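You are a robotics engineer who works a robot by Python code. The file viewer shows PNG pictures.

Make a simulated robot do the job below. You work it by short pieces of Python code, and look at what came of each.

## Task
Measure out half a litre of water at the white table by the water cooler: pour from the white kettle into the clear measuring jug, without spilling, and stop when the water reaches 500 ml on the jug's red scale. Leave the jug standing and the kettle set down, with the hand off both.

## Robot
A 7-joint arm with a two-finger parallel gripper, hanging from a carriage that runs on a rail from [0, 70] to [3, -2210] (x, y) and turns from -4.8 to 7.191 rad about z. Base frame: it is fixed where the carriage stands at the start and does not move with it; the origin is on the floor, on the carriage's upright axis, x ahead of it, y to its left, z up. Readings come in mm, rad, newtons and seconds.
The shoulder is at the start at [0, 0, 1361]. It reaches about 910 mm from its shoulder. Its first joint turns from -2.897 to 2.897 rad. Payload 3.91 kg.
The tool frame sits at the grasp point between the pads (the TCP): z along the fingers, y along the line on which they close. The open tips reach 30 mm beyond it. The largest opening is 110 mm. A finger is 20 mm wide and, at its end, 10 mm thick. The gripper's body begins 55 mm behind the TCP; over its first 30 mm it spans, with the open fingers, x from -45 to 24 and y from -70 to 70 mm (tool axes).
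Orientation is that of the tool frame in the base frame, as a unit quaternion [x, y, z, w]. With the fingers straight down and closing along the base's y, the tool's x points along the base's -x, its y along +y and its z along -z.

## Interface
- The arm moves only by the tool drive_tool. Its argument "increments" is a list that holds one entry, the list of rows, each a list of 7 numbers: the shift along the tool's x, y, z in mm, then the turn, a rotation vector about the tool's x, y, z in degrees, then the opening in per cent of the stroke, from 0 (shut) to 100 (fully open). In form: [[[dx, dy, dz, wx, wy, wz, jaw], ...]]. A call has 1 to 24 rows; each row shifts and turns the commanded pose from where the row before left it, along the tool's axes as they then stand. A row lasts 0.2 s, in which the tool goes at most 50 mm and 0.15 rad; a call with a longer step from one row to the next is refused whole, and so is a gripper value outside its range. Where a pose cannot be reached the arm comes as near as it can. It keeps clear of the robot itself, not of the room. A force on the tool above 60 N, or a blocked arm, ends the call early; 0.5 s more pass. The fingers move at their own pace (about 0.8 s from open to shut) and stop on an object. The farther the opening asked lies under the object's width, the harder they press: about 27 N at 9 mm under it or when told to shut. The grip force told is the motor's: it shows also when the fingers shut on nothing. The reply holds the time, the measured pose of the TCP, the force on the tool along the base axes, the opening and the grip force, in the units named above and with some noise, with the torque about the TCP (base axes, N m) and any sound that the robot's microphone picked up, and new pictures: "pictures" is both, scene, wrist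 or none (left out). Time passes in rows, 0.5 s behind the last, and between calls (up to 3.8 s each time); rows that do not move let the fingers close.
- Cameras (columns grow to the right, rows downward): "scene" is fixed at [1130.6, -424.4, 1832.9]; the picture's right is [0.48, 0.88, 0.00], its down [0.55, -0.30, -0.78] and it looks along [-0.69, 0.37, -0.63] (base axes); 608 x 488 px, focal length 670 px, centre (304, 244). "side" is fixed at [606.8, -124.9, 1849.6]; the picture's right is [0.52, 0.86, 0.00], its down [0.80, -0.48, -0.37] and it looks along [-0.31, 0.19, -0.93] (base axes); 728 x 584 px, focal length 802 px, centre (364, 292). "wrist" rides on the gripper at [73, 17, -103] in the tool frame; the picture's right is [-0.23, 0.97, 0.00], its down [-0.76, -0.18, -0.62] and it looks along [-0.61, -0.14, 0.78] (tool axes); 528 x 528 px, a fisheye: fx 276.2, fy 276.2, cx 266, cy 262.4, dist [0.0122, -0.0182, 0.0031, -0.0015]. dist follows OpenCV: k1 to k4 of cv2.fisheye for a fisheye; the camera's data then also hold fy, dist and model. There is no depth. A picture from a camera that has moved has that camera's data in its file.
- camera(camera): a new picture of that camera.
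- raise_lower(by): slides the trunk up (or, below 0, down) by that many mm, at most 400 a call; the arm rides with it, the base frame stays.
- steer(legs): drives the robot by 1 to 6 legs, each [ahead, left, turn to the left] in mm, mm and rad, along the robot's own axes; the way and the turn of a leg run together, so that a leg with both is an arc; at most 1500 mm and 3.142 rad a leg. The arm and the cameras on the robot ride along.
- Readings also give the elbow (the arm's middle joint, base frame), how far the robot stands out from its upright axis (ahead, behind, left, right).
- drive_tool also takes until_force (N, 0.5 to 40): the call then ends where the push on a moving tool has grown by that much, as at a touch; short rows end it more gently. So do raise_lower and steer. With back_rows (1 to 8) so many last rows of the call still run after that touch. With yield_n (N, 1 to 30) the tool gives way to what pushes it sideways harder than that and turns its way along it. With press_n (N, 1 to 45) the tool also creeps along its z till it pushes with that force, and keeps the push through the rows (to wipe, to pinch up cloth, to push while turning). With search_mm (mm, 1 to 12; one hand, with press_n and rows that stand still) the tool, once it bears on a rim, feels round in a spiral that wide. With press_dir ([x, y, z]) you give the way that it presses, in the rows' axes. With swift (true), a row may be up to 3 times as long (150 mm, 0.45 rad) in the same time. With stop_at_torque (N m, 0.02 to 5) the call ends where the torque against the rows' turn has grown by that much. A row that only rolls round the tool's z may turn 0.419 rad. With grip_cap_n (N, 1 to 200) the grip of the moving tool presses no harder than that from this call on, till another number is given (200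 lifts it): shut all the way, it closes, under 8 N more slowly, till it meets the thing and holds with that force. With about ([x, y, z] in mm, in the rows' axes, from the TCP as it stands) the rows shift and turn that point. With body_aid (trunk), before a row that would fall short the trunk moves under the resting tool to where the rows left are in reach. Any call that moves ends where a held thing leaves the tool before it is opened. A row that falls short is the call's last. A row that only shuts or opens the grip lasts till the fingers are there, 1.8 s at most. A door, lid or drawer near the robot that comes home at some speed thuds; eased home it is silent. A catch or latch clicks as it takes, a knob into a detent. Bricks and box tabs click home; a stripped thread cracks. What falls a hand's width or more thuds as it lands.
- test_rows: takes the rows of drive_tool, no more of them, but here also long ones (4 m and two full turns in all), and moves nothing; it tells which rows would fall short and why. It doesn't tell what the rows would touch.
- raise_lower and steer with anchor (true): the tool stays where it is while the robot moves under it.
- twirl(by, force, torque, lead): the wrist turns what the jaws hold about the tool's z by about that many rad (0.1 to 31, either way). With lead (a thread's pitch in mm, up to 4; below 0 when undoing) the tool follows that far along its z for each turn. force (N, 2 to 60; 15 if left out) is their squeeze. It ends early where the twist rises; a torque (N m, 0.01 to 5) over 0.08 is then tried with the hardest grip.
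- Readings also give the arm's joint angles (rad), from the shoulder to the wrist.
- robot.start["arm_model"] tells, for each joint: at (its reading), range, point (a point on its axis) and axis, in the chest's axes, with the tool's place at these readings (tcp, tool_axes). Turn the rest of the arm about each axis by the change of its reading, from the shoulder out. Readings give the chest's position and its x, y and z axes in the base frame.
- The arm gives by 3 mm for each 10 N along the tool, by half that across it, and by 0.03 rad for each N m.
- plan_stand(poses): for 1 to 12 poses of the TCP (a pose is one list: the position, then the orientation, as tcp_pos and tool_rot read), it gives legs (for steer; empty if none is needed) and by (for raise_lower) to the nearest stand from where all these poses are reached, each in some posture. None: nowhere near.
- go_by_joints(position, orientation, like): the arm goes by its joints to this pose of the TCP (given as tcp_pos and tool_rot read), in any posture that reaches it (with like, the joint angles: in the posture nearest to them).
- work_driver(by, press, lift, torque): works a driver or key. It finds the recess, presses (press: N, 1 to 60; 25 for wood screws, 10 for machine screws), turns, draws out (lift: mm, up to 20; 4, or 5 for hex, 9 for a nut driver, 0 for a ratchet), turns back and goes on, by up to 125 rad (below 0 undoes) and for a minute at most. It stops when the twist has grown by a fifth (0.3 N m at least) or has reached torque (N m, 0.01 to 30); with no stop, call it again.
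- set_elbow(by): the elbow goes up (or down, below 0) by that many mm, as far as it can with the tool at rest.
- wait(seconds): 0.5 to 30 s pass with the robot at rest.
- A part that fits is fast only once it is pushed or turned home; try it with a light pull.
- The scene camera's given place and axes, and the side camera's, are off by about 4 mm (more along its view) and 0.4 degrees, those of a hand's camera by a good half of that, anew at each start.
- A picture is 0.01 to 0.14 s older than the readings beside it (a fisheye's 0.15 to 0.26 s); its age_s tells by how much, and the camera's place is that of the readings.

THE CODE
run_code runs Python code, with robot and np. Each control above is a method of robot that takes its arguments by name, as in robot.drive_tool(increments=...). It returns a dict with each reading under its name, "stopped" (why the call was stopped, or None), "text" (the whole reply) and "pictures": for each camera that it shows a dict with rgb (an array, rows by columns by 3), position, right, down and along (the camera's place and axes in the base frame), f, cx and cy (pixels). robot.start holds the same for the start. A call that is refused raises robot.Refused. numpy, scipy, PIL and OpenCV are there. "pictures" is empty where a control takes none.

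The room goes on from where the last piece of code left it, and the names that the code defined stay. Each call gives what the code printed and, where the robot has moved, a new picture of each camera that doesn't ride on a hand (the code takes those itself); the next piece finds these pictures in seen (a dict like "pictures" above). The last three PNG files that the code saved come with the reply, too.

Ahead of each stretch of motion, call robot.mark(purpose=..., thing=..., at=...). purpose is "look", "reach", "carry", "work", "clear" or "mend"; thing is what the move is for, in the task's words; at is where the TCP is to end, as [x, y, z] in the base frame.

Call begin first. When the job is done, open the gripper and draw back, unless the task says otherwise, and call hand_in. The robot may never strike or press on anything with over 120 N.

Request:
begin()

```text
The code runs in /workdir/runs/start0.
time_s: 0.0
tcp_pos: [405.5, -240.5, 1322.7]
tool_rot: [0.0, 1.0, 0.0, 0.0]
wrist_force: [0.1, -0.3, 0.6]
torque: [0.01, 0.01, 0.0]
width: 110.1
finger_force: 0.2
joint angles: [1.356, 1.573, -1.121, 1.777, 1.672, -2.011, 0.445]
elbow: [107.9, -340.5, 1378.8]
trunk travel left (down, up): [-283.0, 297.0]
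robot x, y, heading: [-1.2, 0.9, 0.0]
stands out: [458.0, 94.0, 119.0, 410.0]
chest position: [-0.3, -0.5, 1361.1]
chest axes: [[1.0, 0.0, 0.0], [0.0, 1.0, 0.0], [0.0, 0.0, 1.0]]
at 0 s; pictures: scene, side
```

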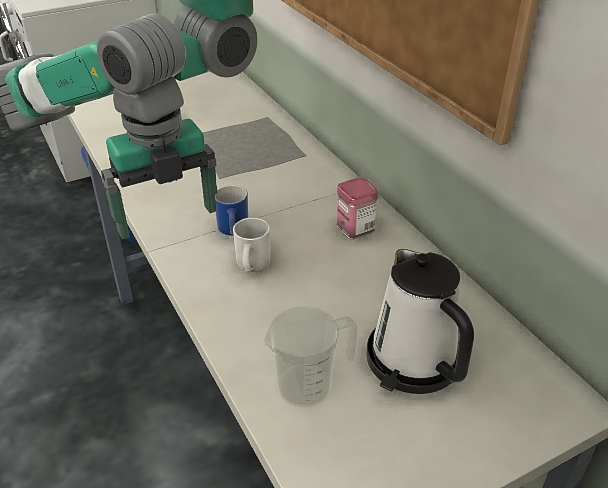

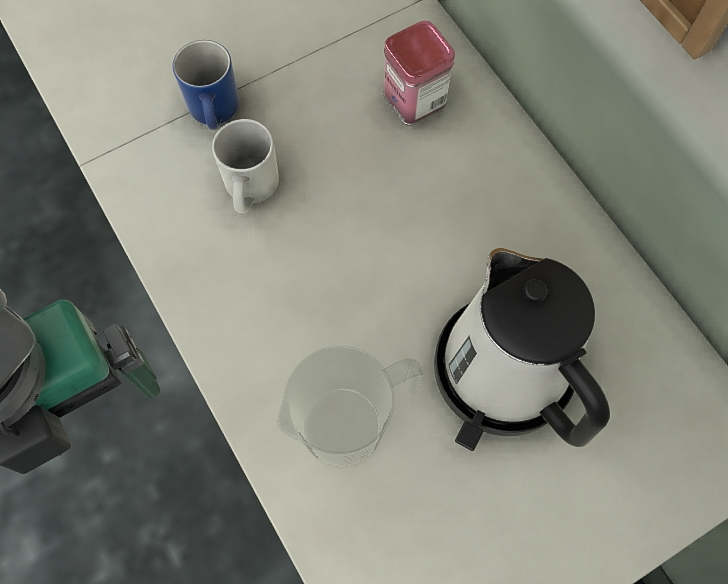

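```python
import numpy as np, cv2
from PIL import Image
s=robot.start
for k,v in s.items():
    if k not in('pictures','text'): print(k,v)
for k,v in s['pictures'].items():
    print(k,{a:(b if a!='rgb' else b.shape) for a,b in v.items()})
w=robot.camera(camera='wrist')
print({a:(b if a!='rgb' else b.shape) for a,b in w['pictures']['wrist'].items()})
def crop(p,box,sc,name):
    im=Image.fromarray(np.asarray(p['rgb']).astype(np.uint8)).crop(box)
    im=im.resize((int(im.width*sc),int(im.height*sc)),Image.BICUBIC); im.save(name)
P0=s['pictures']
crop(P0['scene'],(250,230,490,420),5,'a.png')
crop(P0['side'],(260,230,630,480),3.5,'b.png')
crop(w['pictures']['wrist'],(0,0,528,528),2,'c.png')
```

```text
stopped None
time_s 0.0
tcp_pos [405.5, -240.5, 1322.7]
tool_rot [0.0, 1.0, 0.0, 0.0]
wrist_force [0.1, -0.3, 0.6]
torque [0.01, 0.01, 0.0]
width 110.1
finger_force 0.2
joint angles [1.356, 1.573, -1.121, 1.777, 1.672, -2.011, 0.445]
elbow [107.9, -340.5, 1378.8]
trunk travel left (down, up) [-283.0, 297.0]
robot x, y, heading [-1.2, 0.9, 0.0]
stands out [458.0, 94.0, 119.0, 410.0]
chest position [-0.3, -0.5, 1361.1]
chest axes [[1.0, 0.0, 0.0], [0.0, 1.0, 0.0], [0.0, 0.0, 1.0]]
arm_model {'at': [1.35577, 1.57272, -1.1212, 1.77727, 1.67185, -2.0101, 0.44454], 'range': [[-2.86234, 2.86234], [-1.15192, 2.16421], [-2.56563, 2.56563], [0.03491, 2.56563], [-2.86234, 2.86234], [-2.00713, 2.00713], [-3.00197, 3.00197]], 'point': [[0.0, 0.0, 102.8], [0.0, 0.0, 0.0], [22.8, -104.2, 0.2], [108.9, -340.2, 17.0], [213.5, -331.7, 67.2], [404.9, -240.5, 166.8], [404.9, -240.5, 96.8]], 'axis': [[0.0, 0.0, -1.0], [-0.977, -0.2133, 0.0], [0.2133, -0.977, 0.0019], [-0.425, -0.0911, 0.9006], [0.8173, 0.3891, 0.425], [0.4301, -0.9028, -0.0004], [-0.0004, 0.0002, -1.0]], 'slides': [False, False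, False, False, False, False, False], 'tcp': [404.9, -240.5, -38.2], 'tool_axes': [[-1.0, -0.0001, 0.0004], [-0.0001, 1.0, 0.0002], [-0.0004, 0.0002, -1.0]]}
scene {'position': array([1130.6, -424.4, 1832.9]), 'right': array([0.4768, 0.879 , 0.    ]), 'down': array([ 0.5501, -0.2984, -0.7799]), 'along': array([-0.6856,  0.3719, -0.6259]), 'f': 670.4, 'cx': 304.0, 'cy': 244.0, 'age_s': 0.115, 'rgb': (488, 608, 3)}
wrist {'position': array([ 332.3, -224.7, 1425.5]), 'right': array([ 2.274e-01,  9.738e-01, -3.000e-04]), 'down': array([ 0.7612, -0.1776,  0.6237]), 'along': array([ 0.6074, -0.142 , -0.7816]), 'f': 276.2, 'cx': 266.0, 'cy': 262.4, 'fy': 276.2, 'dist': array([ 0.0122, -0.0182,  0.0031, -0.0015]), 'model': 'fisheye', 'age_s': 0.201, 'rgb': (528, 528, 3)}
side {'position': array([ 606.8, -124.9, 1849.6]), 'right': array([0.516 , 0.8566, 0.    ]), 'down': array([ 0.7966, -0.4799, -0.3675]), 'along': array([-0.3148,  0.1896, -0.93  ]), 'f': 802.3, 'cx': 364.0, 'cy': 292.0, 'age_s': 0.085, 'rgb': (584, 728, 3)}
{'position': array([ 332.3, -224.7, 1425.5]), 'right': array([ 2.274e-01,  9.738e-01, -3.000e-04]), 'down': array([ 0.7612, -0.1776,  0.6237]), 'along': array([ 0.6074, -0.142 , -0.7816]), 'f': 276.2, 'cx': 266.0, 'cy': 262.4, 'fy': 276.2, 'dist': array([ 0.0122, -0.0182,  0.0031, -0.0015]), 'model': 'fisheye', 'age_s': 0.201, 'rgb': (528, 528, 3)}
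at 0 s; pictures: a.png, b.png, c.png
```

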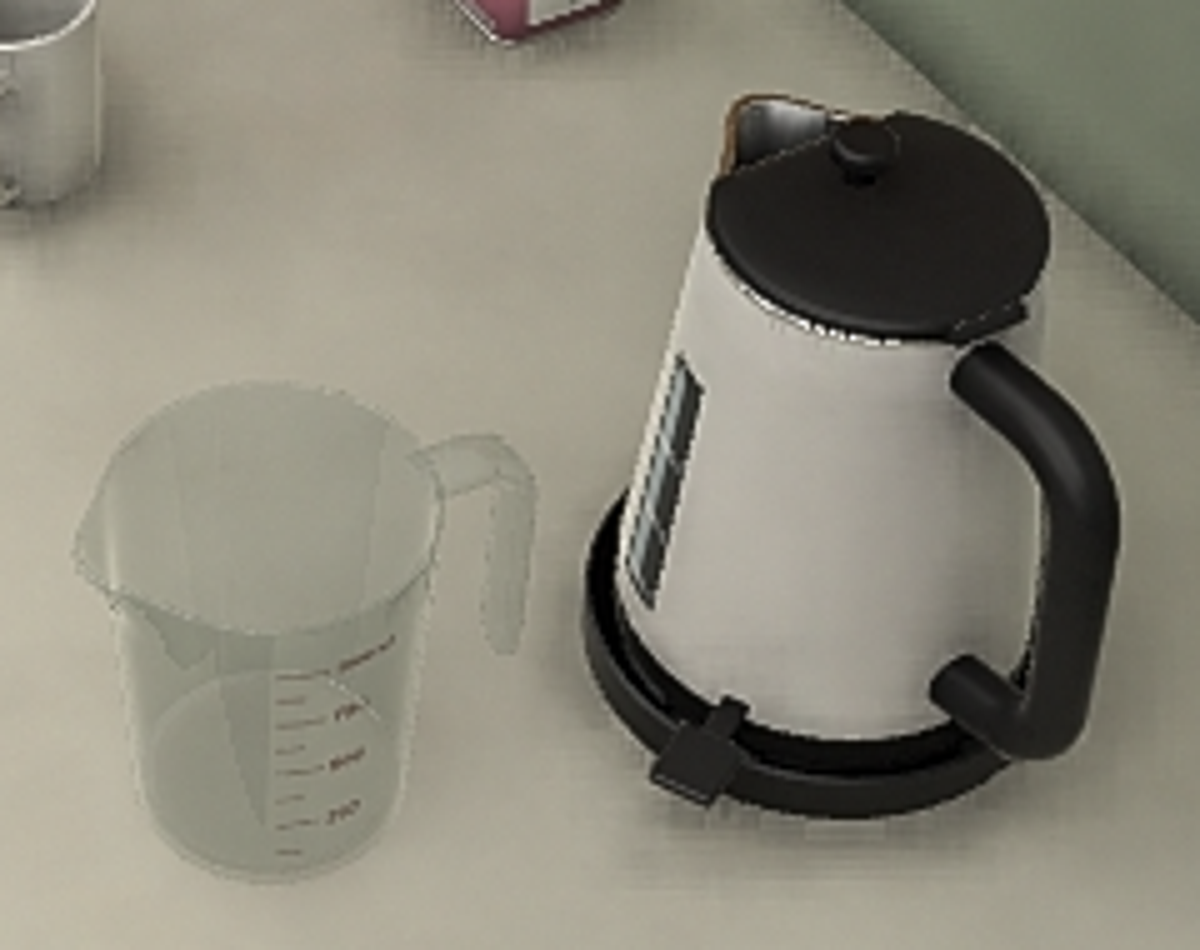

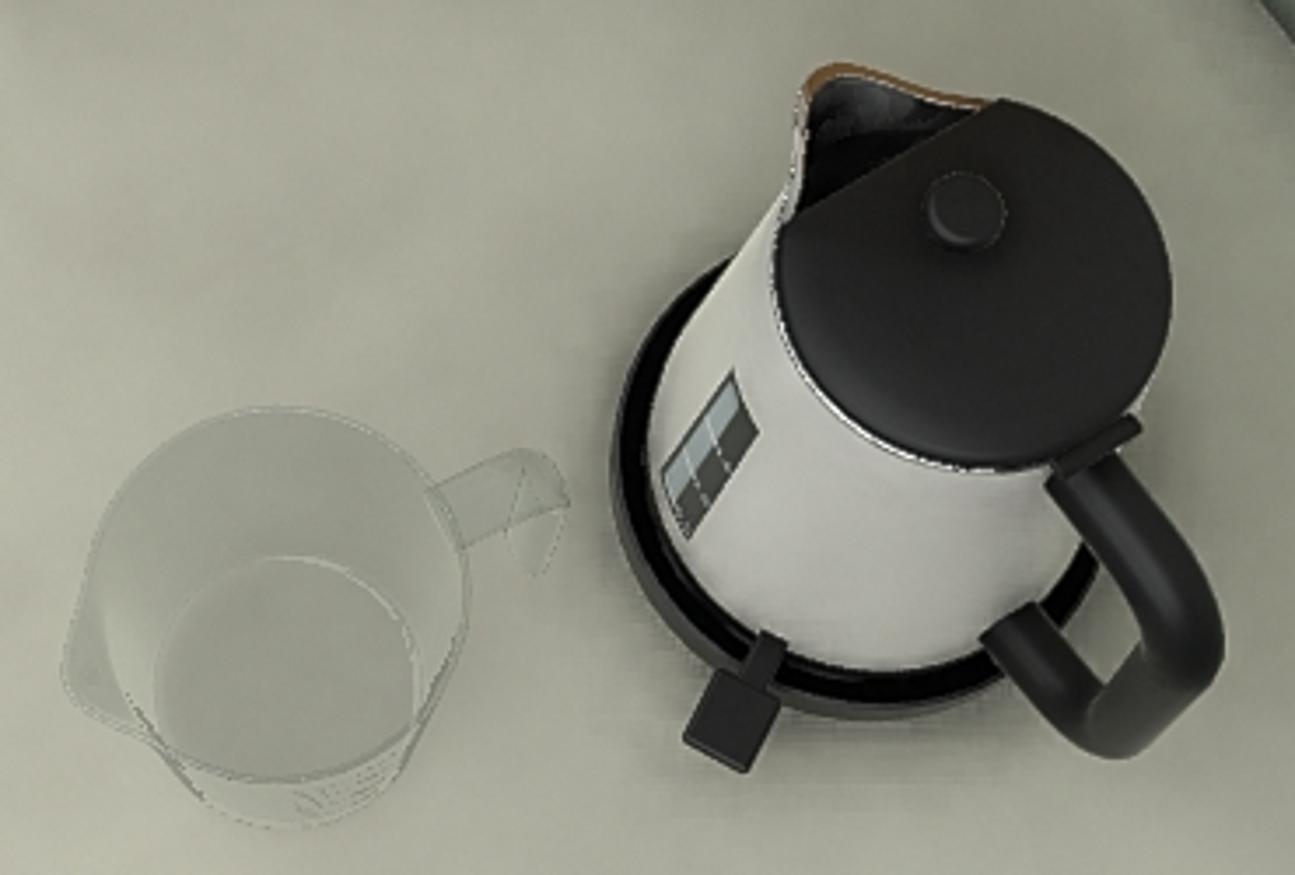

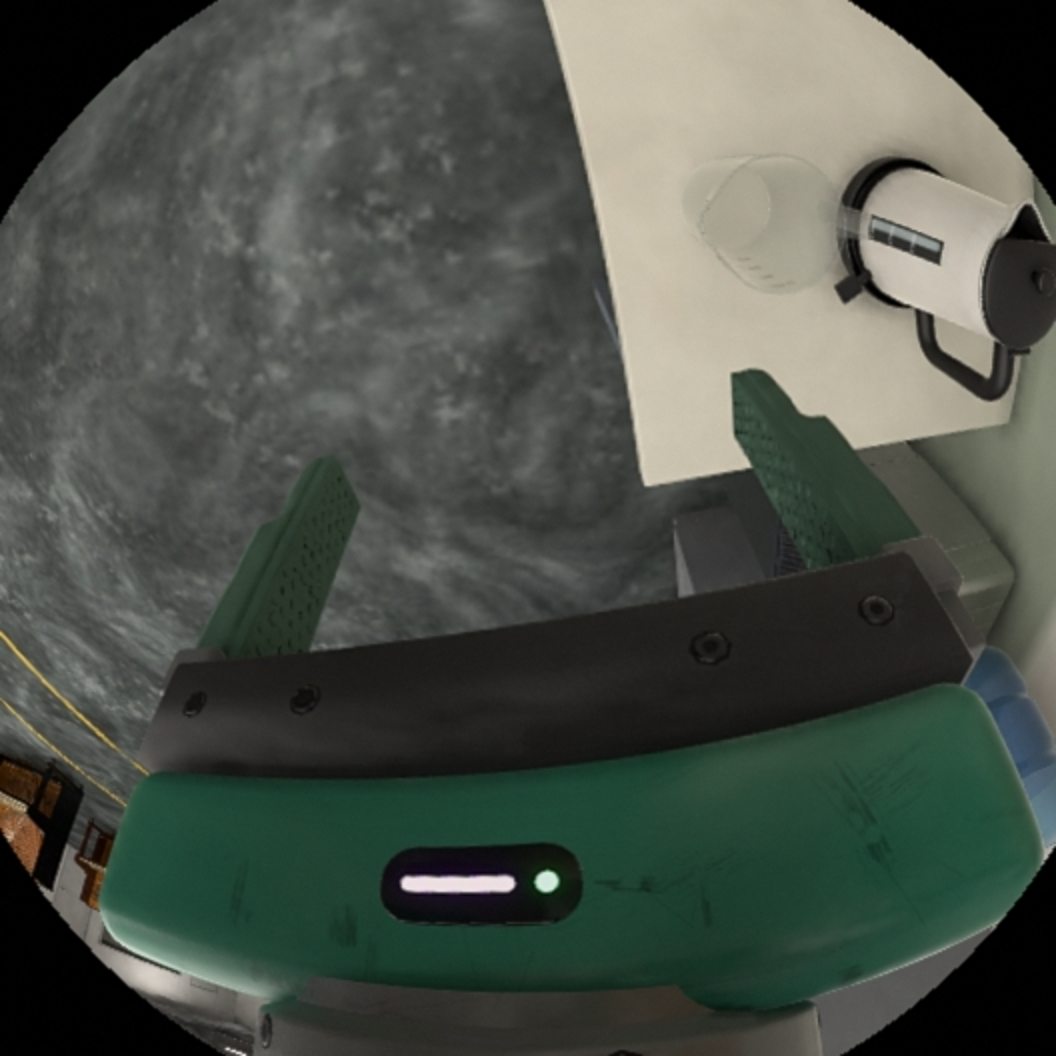

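```python
def avg(cam,n=8):
    ps=[robot.camera(camera=cam)['pictures'][cam] for _ in range(n)]
    p=dict(ps[-1]); p['rgb']=np.mean([q['rgb'].astype(float) for q in ps],0); return p
A={c:avg(c) for c in('scene','side','wrist')}
def ray(p,uv):
    x=(uv[0]-p['cx'])/p['f']; y=(uv[1]-p['cy'])/p.get('fy',p['f'])
    if p.get('model')=='fisheye':
        rd=np.hypot(x,y); k=p['dist']; th=rd
        for _ in range(20):
            th=rd/(1+k[0]*th**2+k[1]*th**4+k[2]*th**6+k[3]*th**8)
        v=np.array([np.sin(th)*x/rd,np.sin(th)*y/rd,np.cos(th)])
    else: v=np.array([x,y,1.])
    d=v[0]*p['right']+v[1]*p['down']+v[2]*p['along']
    return np.array(p['position'],float),d/np.linalg.norm(d)
def proj(p,X):
    X=np.atleast_2d(X)-p['position']
    x=X@p['right'];y=X@p['down'];z=X@p['along']
    if p.get('model')=='fisheye':
        r=np.hypot(x,y); th=np.arctan2(r,z);k=p['dist']
        rd=th*(1+k[0]*th**2+k[1]*th**4+k[2]*th**6+k[3]*th**8)
        return np.c_[p['cx']+p['f']*rd*x/r,p['cy']+p['fy']*rd*y/r]
    return np.c_[p['cx']+p['f']*x/z,p['cy']+p['f']*y/z]
def tri(obs):
    M=np.zeros((3,3));b=np.zeros(3)
    for p,uv in obs:
        o,d=ray(p,uv);Q=np.eye(3)-np.outer(d,d);M+=Q;b+=Q@o
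    X=np.linalg.solve(M,b)
    return X.round(1),[ (proj(p,X)[0]-uv).round(1) for p,uv in obs]
def atz(p,uv,z):
    o,d=ray(p,uv); return o+d*(z-o[2])/d[2]
sc=lambda u,v:(A['scene'],(250+u/5-.5,230+v/5-.5))
sd=lambda u,v:(A['side'],(260+u/3.5-.5,230+v/3.5-.5))
wr=lambda u,v:(A['wrist'],(u/2-.5,v/2-.5))
print('knob',tri([sc(865,146),sd(966,208),wr(1045,279)]))
print('spout tip',tri([sc(745,99),sd(826,68),wr(1030,203)]))
print('switch',tri([sc(697,762),sd(731,718),wr(849,289)]))
print('jug spout',tri([sc(76,558),sd(64,685)]))
print('jug handle end',tri([sc(505,655),sd(540,575)]))
print('hinge',tri([sc(990,322),sd(1098,445),wr(1020,350)]))
print('table corner',tri([(A['scene'],(145.5,252)),(A['side'],(80,165))]))
crop(A['scene'],(250,230,490,420),5,'a.png')
crop(A['side'],(260,230,630,480),3.5,'b.png')
crop(A['wrist'],(328,50,528,230),6,'c.png')
print(robot.camera(camera='scene')['text'])
```

```text
knob (array([ 439.6,  184.3, 1081.2]), [array([-0.8, -0.7]), array([1.9, 3.9]), array([ 0.6, -1.5])])
spout tip (array([ 376.2,  181.4, 1059.9]), [array([-0. , -1.4]), array([1.5, 5.5]), array([ 0.3, -2.2])])
switch (array([509.9,  83.5, 884. ]), [array([-1.4, -0.9]), array([2.2, 4.6]), array([ 0.9, -1.6])])
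jug spout (array([ 399.8, -107.3,  982.6]), [array([-1.3, -0.1]), array([2.1, 0. ])])
jug handle end (array([424.2,  58.4, 867.4]), [array([-0.2, -0. ]), array([ 0.3, -0. ])])
hinge (array([ 515.7,  182.4, 1060.7]), [array([-1. , -0.7]), array([2.2, 3.7]), array([ 0.5, -1.3])])
table corner (array([-126.9, -169.3,  824. ]), [array([0.1, 0. ]), array([-0.1,  0. ])])
taken
at 0 s; pictures: a.png, b.png, c.png
```

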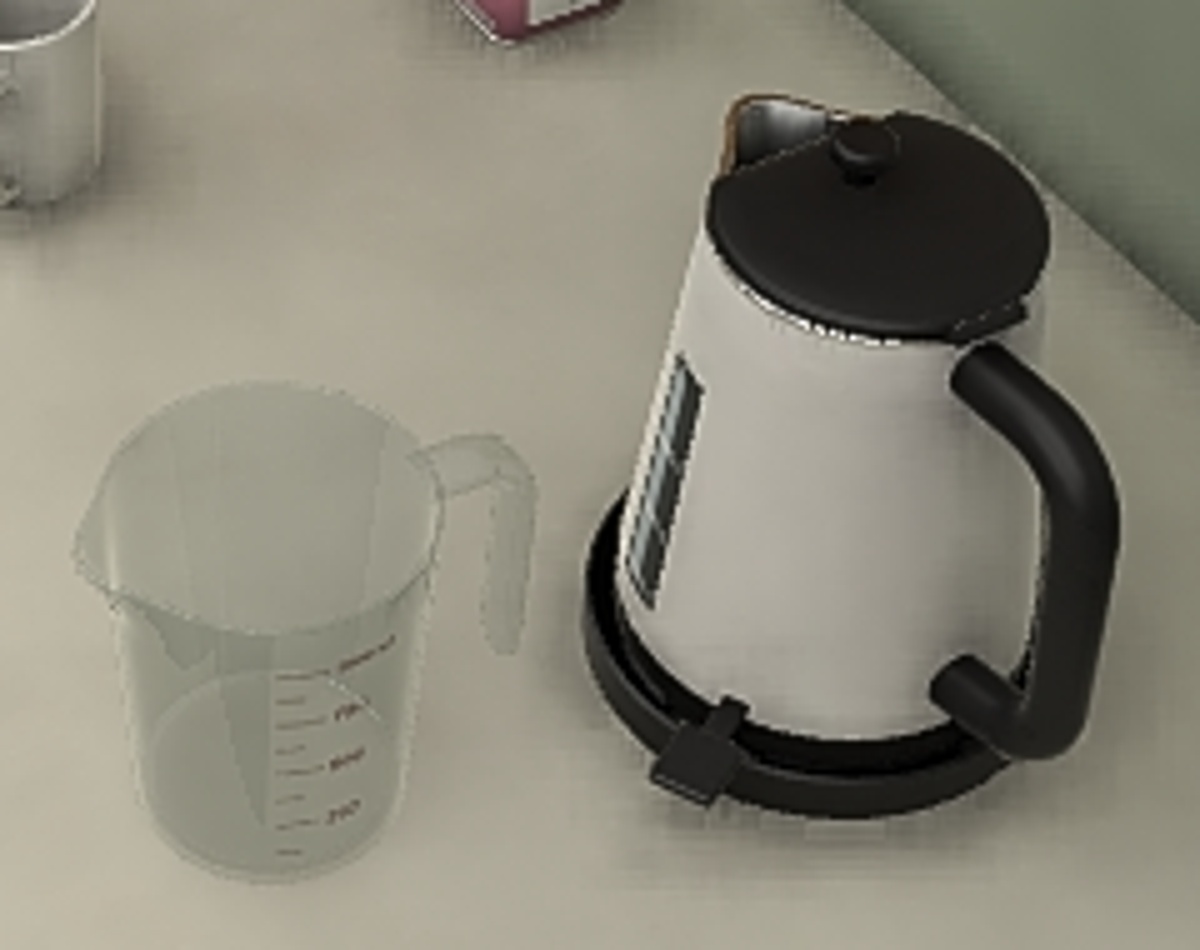

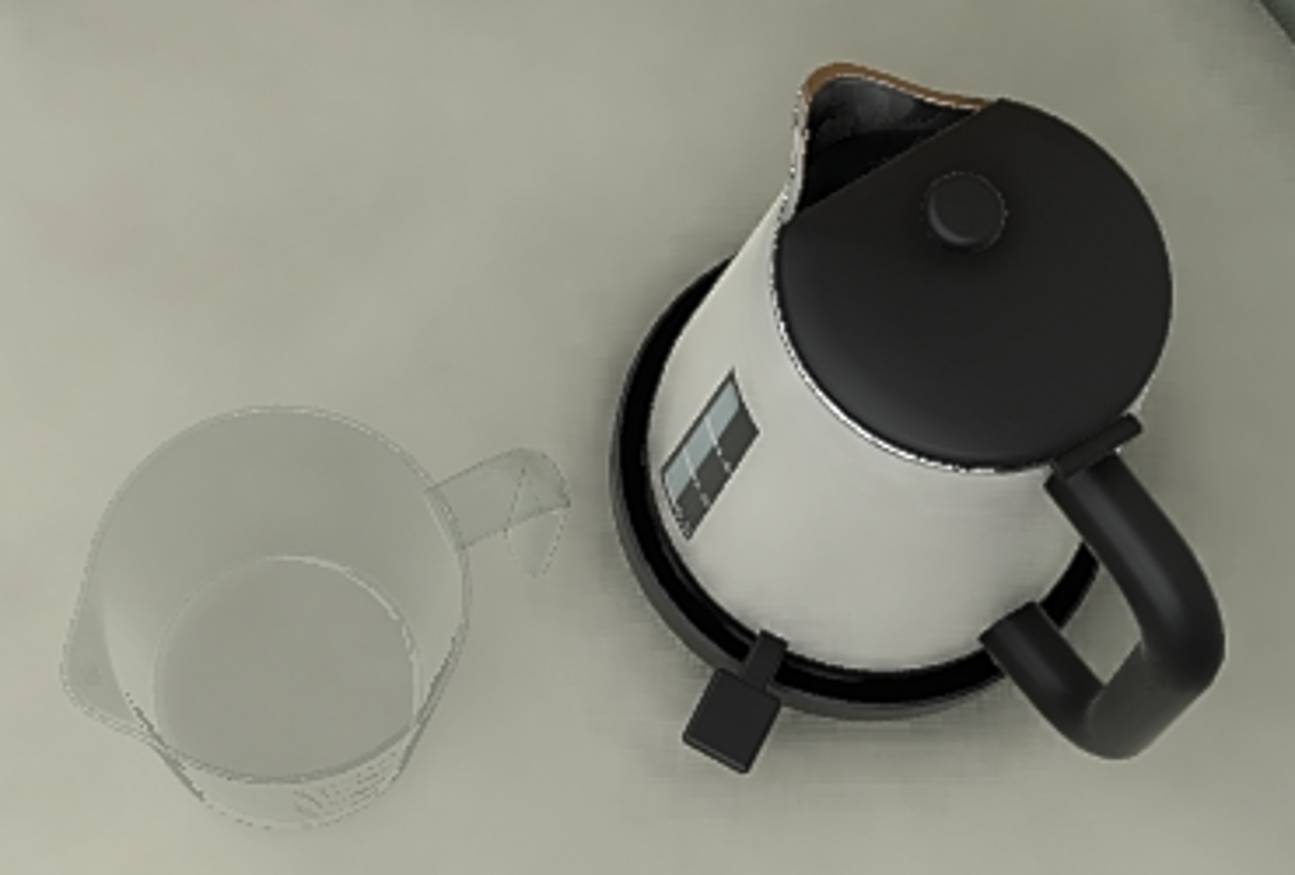

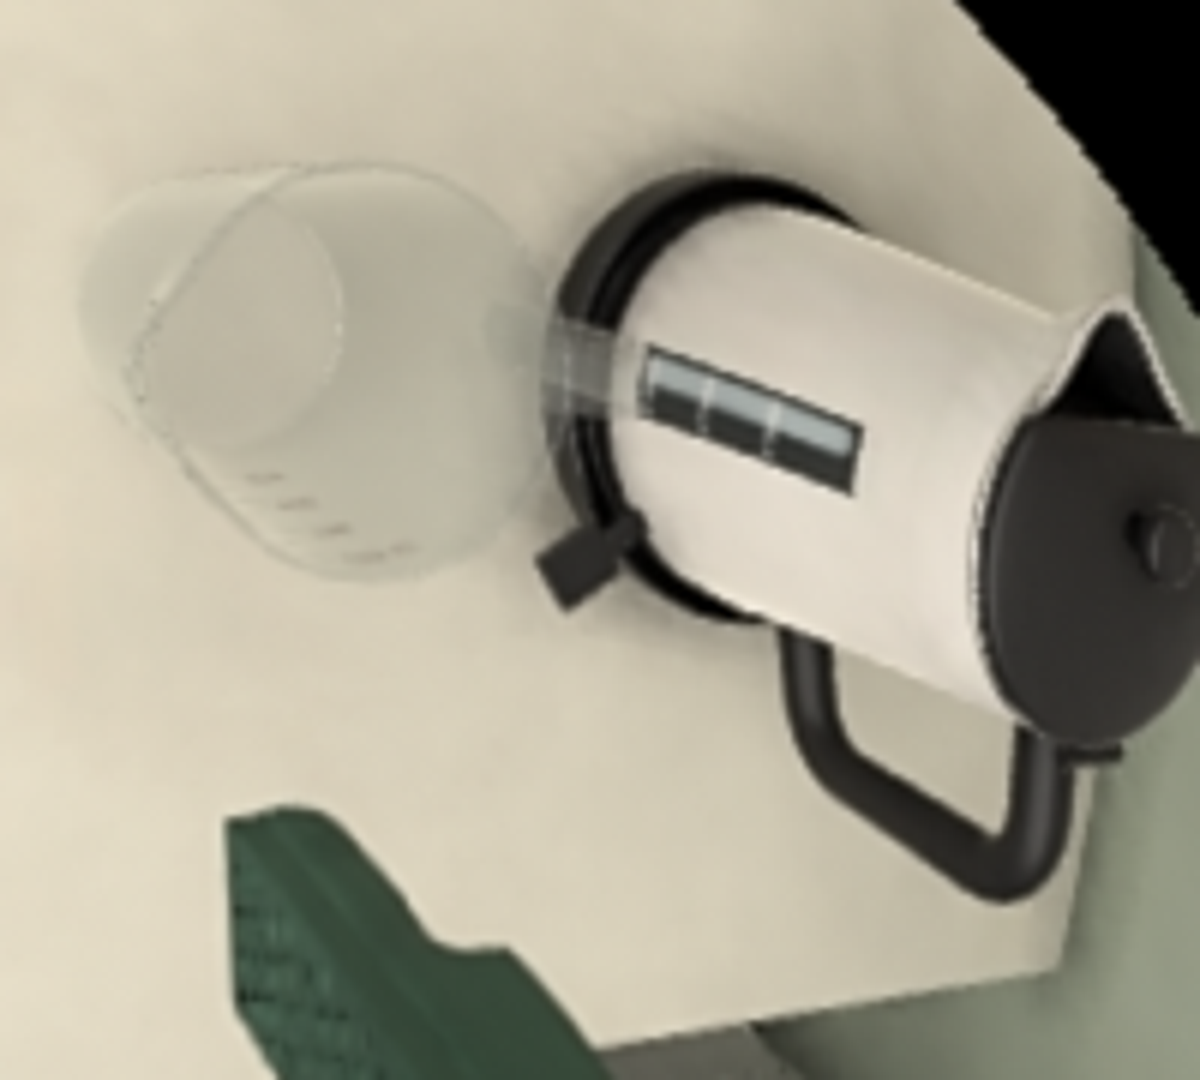

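```python
from scipy.optimize import least_squares
from scipy.spatial.transform import Rotation as Rot
scp=lambda u,v:('scene',(250+u/5-.5,230+v/5-.5))
sdp=lambda u,v:('side',(260+u/3.5-.5,230+v/3.5-.5))
w6=lambda u,v:('wrist',(328+u/6-.5,50+v/6-.5))
pts={
'knob':[scp(865,144),sdp(966,208),w6(1168,545)],
'tip':[scp(741,99),sdp(824,67),w6(1118,299)],
'sw1':[scp(651,777),sdp(683,735),w6(537,563)],
'sw2':[scp(712,802),sdp(747,771),w6(568,611)],
'wTR':[scp(704,388),sdp(759,432),w6(853,494)],
'wTL':[scp(682,351),sdp(734,369),w6(864,428)],
'wBR':[scp(653,610),sdp(689,541),w6(640,417)],
'wBL':[scp(625,570),sdp(660,472),w6(648,346)],
'lidL':[scp(713,183),sdp(785,226),w6(1030,417)],
'lidR':[scp(897,112),sdp(1001,98)],
'jugtip':[scp(75,560),sdp(64,688),w6(135,385)],
'jughend':[scp(505,655),sdp(540,575)],
'tc':[('scene',(145.5,252)),('side',(80,165))],
}
def adj(p,d):
    q=dict(p);R=Rot.from_rotvec(d[3:]).as_matrix()
    q['position']=p['position']+d[:3]
    for k in('right','down','along'): q[k]=R@p[k]
    return q
names=list(pts)
X0=np.array([tri([(A[c],uv) for c,uv in pts[n]])[0] for n in names])
cams=['scene','side','wrist']
def res(x):
    C={c:adj(A[c],x[6*i:6*i+6]) for i,c in enumerate(cams)}
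    X=x[18:].reshape(-1,3);r=[]
    for n,Xi in zip(names,X):
        for c,uv in pts[n]: r+=list((proj(C[c],Xi)[0]-uv)/0.6)
    for i,k in enumerate([1,1,.55]):
        r+=list(x[6*i:6*i+3]/(3*k))+list(x[6*i+3:6*i+6]/(np.radians(.3)*k))
    return np.array(r)
o=least_squares(res,np.r_[np.zeros(18),X0.ravel()],x_scale='jac')
print(o.cost); D={c:o.x[6*i:6*i+6] for i,c in enumerate(cams)}
for c in cams: print(c,D[c][:3].round(1),np.degrees(D[c][3:]).round(2))
for n,X in zip(names,o.x[18:].reshape(-1,3)): print(n,X.round(1))
C={c:adj(A[c],D[c]) for c in cams}
crop(A['scene'],(0,0,608,488),2,'a.png')
crop(A['side'],(0,0,728,584),1.7,'b.png')
```

```text
11.80800935706636
scene [-1.9 -1.5 -0.8] [-0.07  0.01 -0.24]
side [4.2 1.  0.6] [-0.08 -0.31  0.23]
wrist [-0.7  0.1  0.1] [0.02 0.01 0.09]
knob [ 442.8  183.7 1081.9]
tip [ 376.   182.9 1056. ]
sw1 [509.2  66.5 881.4]
sw2 [530.2  78.7 882.1]
wTR [ 453.9  115.5 1004.4]
wTL [ 432.7  120.5 1003.1]
wBR [454.3 102.9 896. ]
wBL [428.  108.7 891.6]
lidL [ 414.   142.5 1058.4]
lidR [ 413.3  223.1 1059.2]
jugtip [ 411.3 -110.7  994. ]
jughend [434.8  53.9 879.5]
tc [ -99.8 -171.8  844.9]
at 0 s; pictures: a.png, b.png
```

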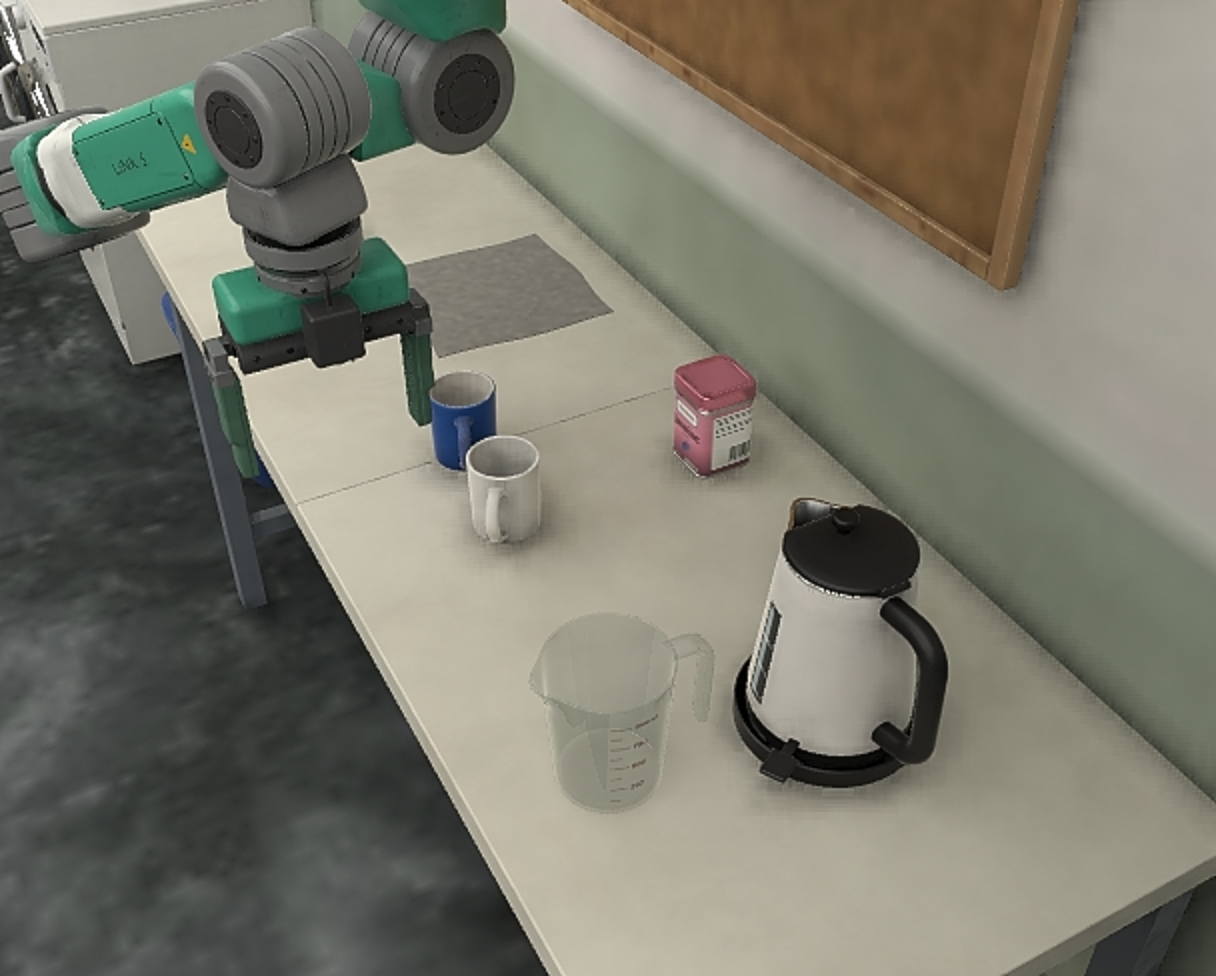

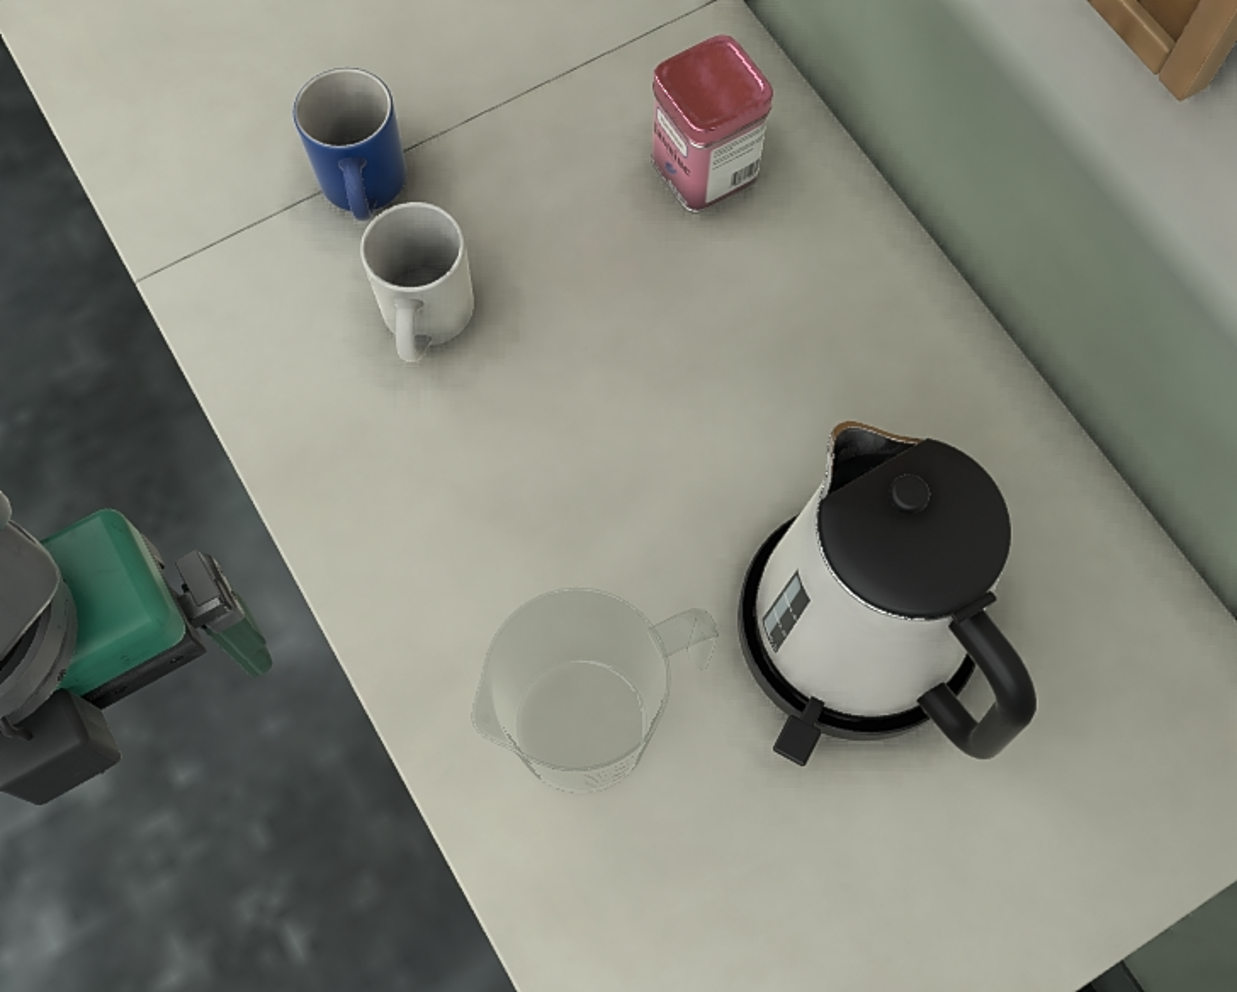

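```python
def circ(c,r,n=720):
    t=np.linspace(0,2*np.pi,n);return np.c_[c[0]+r*np.cos(t),c[1]+r*np.sin(t),np.full(n,c[2])]
def fitcirc(obs,x0):
    def f(x):
        r=[]
        for c,uv in obs:
            P=atz(C[c],uv,x[2]); r.append(np.hypot(*(P[:2]-x[:2]))-x[3])
        return r
    o=least_squares(f,x0);return o.x.round(1),np.round(o.fun,1)
print('jug rim',fitcirc([scp(270,381),scp(180,402),scp(360,405),scp(442,500),scp(400,589),scp(270,634),scp(200,627),scp(340,620),
 sdp(280,406),sdp(180,437),sdp(400,452),sdp(470,590),sdp(415,731),sdp(290,783),sdp(220,773),w6(370,163),w6(480,206),w6(380,582),w6(470,552)],[420,-30,990,60]))
print('jug floor',fitcirc([scp(280,671),scp(200,683),scp(350,690),scp(155,728),sdp(285,557),sdp(200,590),sdp(380,594),sdp(417,680),sdp(154,690),w6(343,310),w6(305,220),w6(300,412)],[420,-30,850,48]))
print('jug bottom',fitcirc([scp(270,883),scp(200,869),scp(350,864),scp(160,836),sdp(290,830),sdp(230,817),sdp(350,815),w6(79,300),w6(110,215),w6(100,385)],[420,-30,850,48]))
print('lid',fitcirc([scp(708,215),scp(750,288),scp(850,333),scp(920,338),scp(1051,235),scp(1010,160),scp(950,124),sdp(778,270),sdp(810,380),sdp(900,452),sdp(990,468),sdp(1172,285),sdp(1140,187),sdp(1070,123),w6(981,590),w6(1000,680),w6(1090,745),w6(1000,460)],[450,183,1058,62]))
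print('base top',fitcirc([scp(584,580),scp(600,520),sdp(620,450),sdp(640,360),sdp(690,285),sdp(660,590),sdp(880,700),sdp(970,685),scp(850,778),scp(950,763),scp(630,690),w6(590,300),w6(720,176)],[450,183,860,90]))
print('base bot',fitcirc([scp(850,818),scp(950,798),scp(760,807),scp(620,723),scp(586,640),sdp(610,470),sdp(640,585),sdp(880,720),sdp(970,704),sdp(800,710),w6(541,390),w6(565,280),w6(640,195)],[450,183,840,90]))
print('kettle bot',fitcirc([scp(850,741),scp(930,729),scp(770,729),scp(670,671),scp(620,590),sdp(648,440),sdp(670,545),sdp(730,618),sdp(880,672),sdp(960,660),w6(610,420),w6(640,285),w6(730,210),w6(690,585)],[450,183,870,80]))
T=lambda *a:tri([(C[c],uv) for c,uv in a])
print('h top root',T(scp(972,366),sdp(1083,473)))
print('h top corner',T(scp(1078,490),sdp(1183,645),w6(1010,868)))
print('h bot corner',T(scp(1045,722),sdp(1115,722),w6(828,765)))
print('h bot root',T(scp(952,677),sdp(1008,622)))
def aty(c,uv,y):
    o,d=ray(C[c],uv); return (o+d*(y-o[1])/d[1]).round(1)
for uv in [(779,635),(832,645),(786,715),(838,720),(825,790),(862,755),(900,845),(930,795),(975,895),(1000,836),(1060,860),(1074,780),(1012,780),(1014,730)]:
    print(uv,aty(*w6(*uv),183))
for z in (835,840,845):
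  print(z,[atz(C['wrist'],uv,z).round() for uv in[(322,242.5),(504.5,210.5)]],[atz(C['scene'],uv,z).round() for uv in[(275,487),(607,425),(486,487),(607,402),(245,73)]],[atz(C['side'],uv,z).round() for uv in[(304,583),(635,583),(727,518),(727,365)]])
```

```text
jug rim (array([416.9, -39. , 989.9,  59.7]), array([ 1.5, -0.3, -0.8,  0.7, -0.3, -0.5,  0.7, -1.4,  0.3, -1. , -0.5,
        0.8,  2.1,  0.8, -0.1,  0.7, -0.7, -0.5, -1.6]))
jug floor (array([416.2, -38.8, 850.6,  46.7]), array([-0.8,  0.7,  1.1, -0.7, -1.3, -0.7, -0.6,  0.1,  1. , -0. ,  1.6,
       -0.6]))
jug bottom (array([416.9, -36.8, 848.3,  52.5]), array([-0. ,  0.8, -0.4, -0.5,  0.7,  0.8, -0.3, -0.8,  0.6, -0.9]))
lid (array([ 456.5,  182.8, 1058.1,   60.1]), array([-0.8,  0.5,  0.8,  0.9, -0.6,  0.3,  1.4, -1. ,  0.9,  0.9, -0.1,
       -1. , -0.2, -0.2, -1.4, -1.1, -0. ,  0.7]))
base top (array([455.6, 182.1, 864.6,  89.9]), array([ 0.6,  0.8, -1.1, -1.5,  0.1,  1. , -0.7, -0.1, -0.5,  0.7,  0.5,
       -0.4,  0.5]))
base bot (array([457.6, 180.5, 845.6,  90.5]), array([-0.5, -0.3, -0.3,  0.4, -1.6,  0.1,  0.1, -0.4,  1.3, -0.5,  1.2,
        0.6, -0.1]))
kettle bot (array([457.1, 182.2, 876.8,  81. ]), array([ 0.2, -0.1,  0.2, -1.3, -1.5, -0.3,  1.1,  0.9, -0.3, -0.3,  0.3,
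        0.6,  0.3,  0.3]))
h top root (array([ 520.6,  178.4, 1043.2]), [array([ 1. , -0.2]), array([-1.7,  0.1])])
h top corner (array([ 575.2,  180.3, 1030.7]), [array([0.4, 0.2]), array([-0.4, -3. ]), array([-0.8,  0.9])])
h bot corner (array([583.2, 180.7, 922.8]), [array([0.8, 0. ]), array([-2. ,  1.6]), array([ 0.7, -0.4])])
h bot root (array([535. , 180.3, 898.2]), [array([ 0.3, -0.1]), array([-0.5,  0. ])])
(779, 635) [547.9 183.  876.7]
(832, 645) [539. 183. 913.]
(786, 715) [578.8 183.  885.6]
(838, 720) [566.5 183.  920.8]
(825, 790) [597.5 183.  917.1]
(862, 755) [573.4 183.  938.3]
(900, 845) [596.2 183.  968.3]
(930, 795) [569.9 183.  981.5]
(975, 895) [ 592.2  183.  1014.7]
(1000, 836) [ 565.8  183.  1022.3]
(1060, 860) [ 558.5  183.  1053.8]
(1074, 780) [ 530.4  183.  1053.9]
(1012, 780) [ 544.5  183.  1023.9]
(1014, 730) [ 527.7  183.  1021.4]
835 [array([ 759., -173.,  835.]), array([757., 443., 835.])] [array([ 573., -177.,  835.]), array([749., 395., 835.]), array([739., 126., 835.]), array([713., 434., 835.]), array([-893.,  446.,  835.])] [array([ 555., -172.,  835.]), array([757., 166., 835.]), array([755., 309., 835.]), array([605., 436., 835.])]
840 [array([ 755., -173.,  840.]), array([753., 438., 840.])] [array([ 576., -178.,  840.]), array([751., 391., 840.]), array([741., 123., 840.]), array([715., 430., 840.]), array([-883.,  442.,  840.])] [array([ 555., -172.,  840.]), array([756., 165., 840.]), array([755., 307., 840.]), array([605., 434., 840.])]
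845 [array([ 751., -174.,  845.]), array([750., 432., 845.])] [array([ 579., -180.,  845.]), array([753., 386., 845.]), array([743., 120., 845.]), array([717., 426., 845.]), array([-873.,  438.,  845.])] [array([ 556., -171.,  845.]), array([756., 164., 845.]), array([754., 305., 845.]), array([605., 431., 845.])]
at 0 s; pictures: none, as the robot has not moved
```

```python
crop(A['scene'],(90,90,240,250),7,'a.png')
crop(A['side'],(0,280,180,490),5.5,'b.png')
crop(A['wrist'],(320,190,528,450),4.5,'c.png')
```

```text
at 0 s; pictures: a.png, b.png, c.png
```

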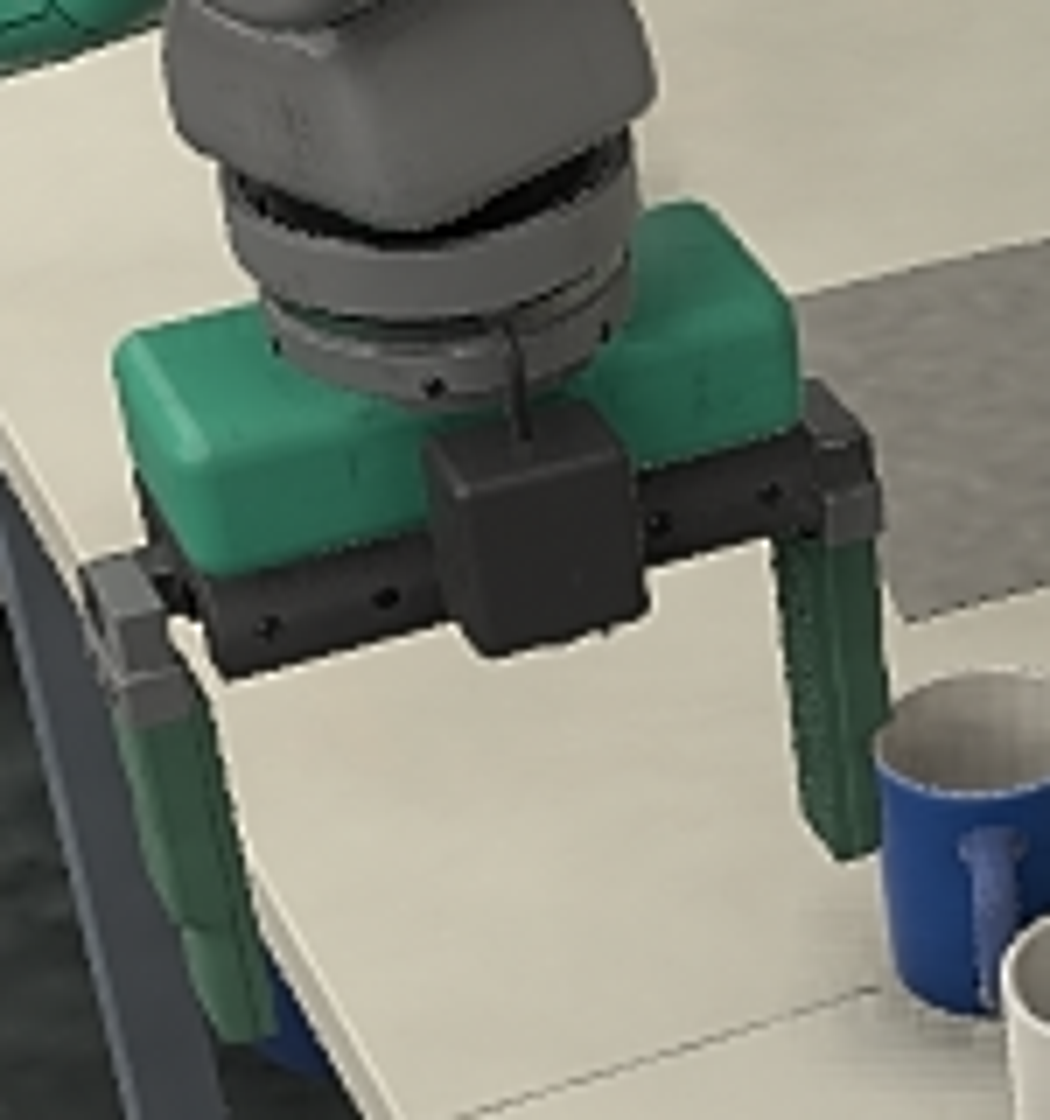

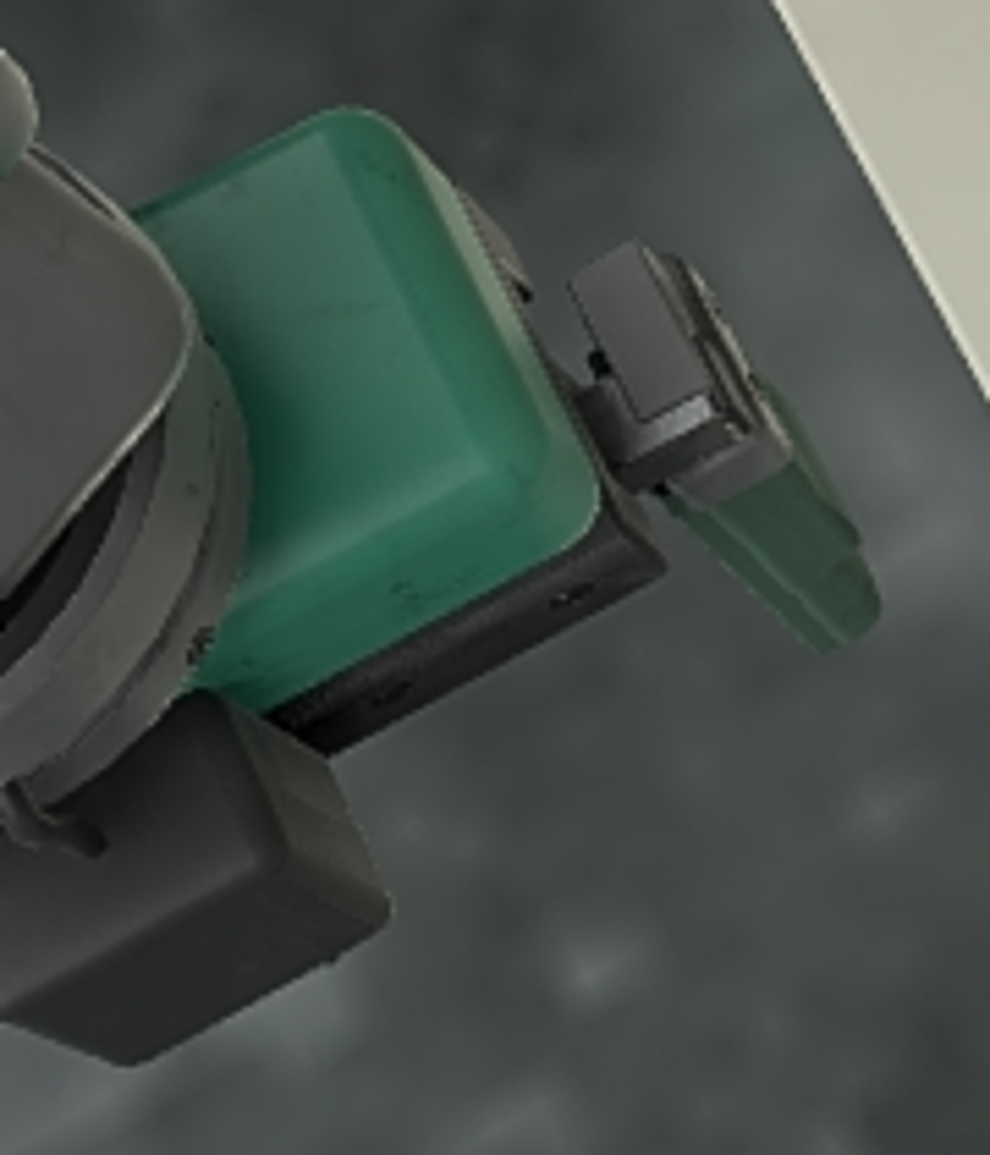

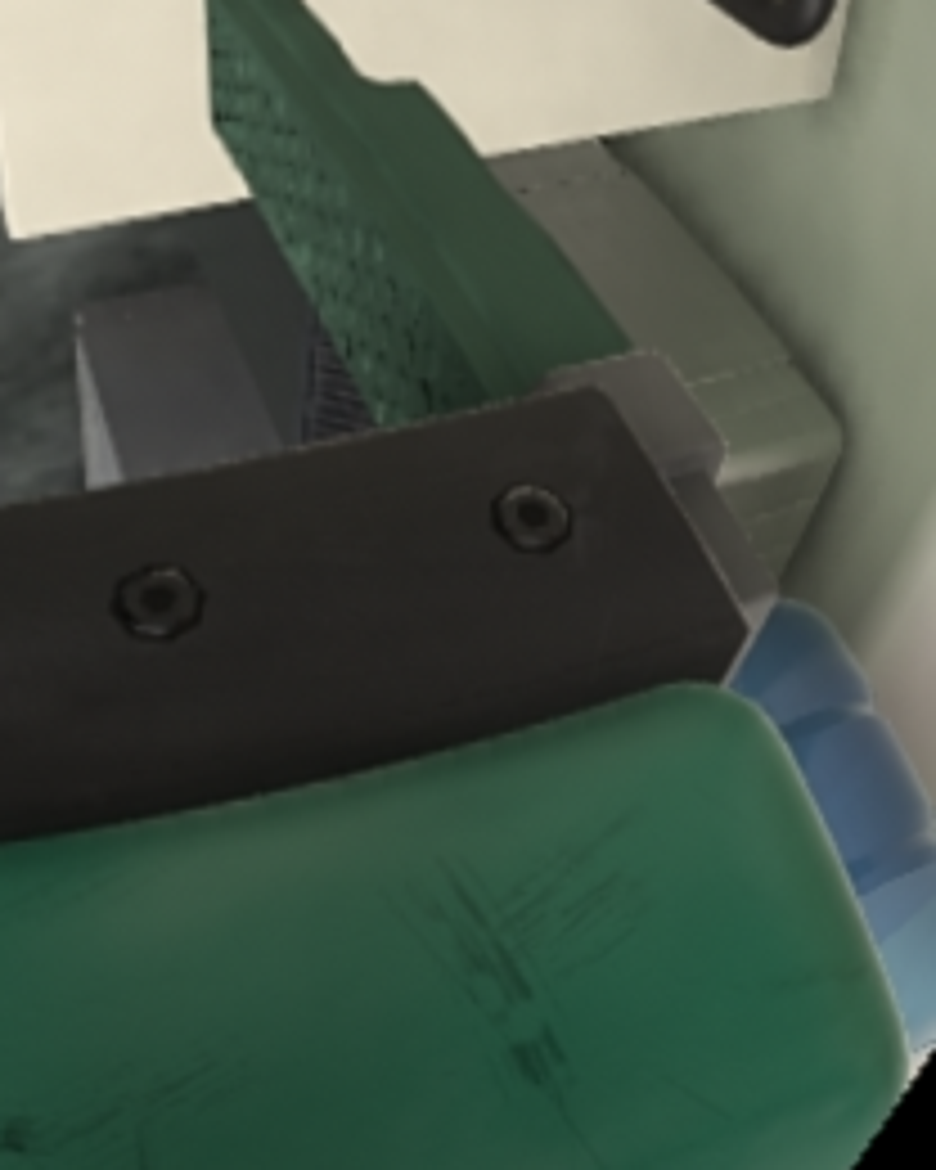

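```python
g1=lambda u,v:('scene',(90+u/7-.5,90+v/7-.5))
g2=lambda u,v:('side',(u/5.5-.5,280+v/5.5-.5))
g3=lambda u,v:('wrist',(320+u/4.5-.5,190+v/4.5-.5))
w2=lambda u,v:('wrist',(u/2-.5,v/2-.5))
p0=np.array(s['tcp_pos']);R0=Rot.from_quat(s['tool_rot']).as_matrix()
tl=lambda X:(R0.T@(X-p0)).round(1)
for n,ob in {'box bot outer +y':(g1(648,608),g2(392,915)),'box bot outer -y':(g1(488,657),g2(128,1066)),'box top outer +y':(g1(622,448),g2(275,862)),'cable':(g1(523,436),g2(100,850)),
 'screw1':(g1(769,494),g2(573,596)),'screw2':(g1(657,524),g2(390,693)),'tip+y inner':(g1(842,860),g2(826,655)),'flange screw':(g1(604,332),g2(200,646)),'clamp':(g1(826,545),g2(716,510))}.items():
    X,e=T(*ob);print(n,tl(X),e)
for n,ob,y in [('tip a',w2(732,374),55),('tip b',w2(734,436),55),('tip c',w2(335,458),-55),('tip d',w2(360,507),-55),('root b',g3(378,425),55),('root a',g3(485,405),55),('root d',w2(312,650),-55),('root c',w2(240,656),-55),('rail corner',g3(598,386),57),('rail corner',w2(180,662),-57),
  ('s tip',g1(842,860),55),('s tip2',g1(803,820),55),('s root',g1(772,545),55),('s root2',g1(820,545),55),('rail bot',g1(232,680),-57),('rail top',g1(205,590),-57)]:
    print(n,tl(aty(*ob,p0[1]+y)))
```

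```text
box bot outer +y [-45.4  15.1 -60.9] [array([-0.2, -0. ]), array([0.4, 0. ])]
box bot outer -y [-45.9 -14.6 -60.6] [array([-0.4, -0.1]), array([0.9, 0.1])]
box top outer +y [-45.8  14.4 -93.7] [array([-0.1, -0. ]), array([0.2, 0. ])]
cable [-36.4   0.3 -95.1] [array([-0.,  0.]), array([0.1, 0. ])]
screw1 [-24.6  46.2 -63.7] [array([-0.2, -0. ]), array([0.5, 0.1])]
screw2 [-24.3  25.  -63.6] [array([-0.2, -0. ]), array([0.5, 0.1])]
tip+y inner [-12.   56.7  29.4] [array([-0.2, -0. ]), array([0.3, 0. ])]
flange screw [ -26.9   19.3 -105.4] [array([-0.3, -0.1]), array([0.8, 0.1])]
clamp [-15.   60.2 -43.1] [array([0.6, 0.2]), array([-1.2, -0. ])]
tip a [10.1 55.  28.2]
tip b [-9.6 55.  28.8]
tip c [ 11.7 -55.   23.4]
tip d [ -6.2 -55.   23.9]
root b [ -9.2  55.  -26.7]
root a [  9.4  55.  -44. ]
root d [ -7.9 -55.  -28.5]
root c [ 11.7 -55.  -46.1]
rail corner [ 19.6  57.  -54. ]
rail corner [ 22.4 -57.  -56. ]
s tip [-17.7  55.   25.2]
s tip2 [ 3.1 55.  28.7]
s root [  2.6  55.  -35.1]
s root2 [-24.8  55.  -50.2]
rail bot [-43.  -57.  -67.7]
rail top [-35.6 -57.  -81.4]
at 0 s; pictures: none, as the robot has not moved
```

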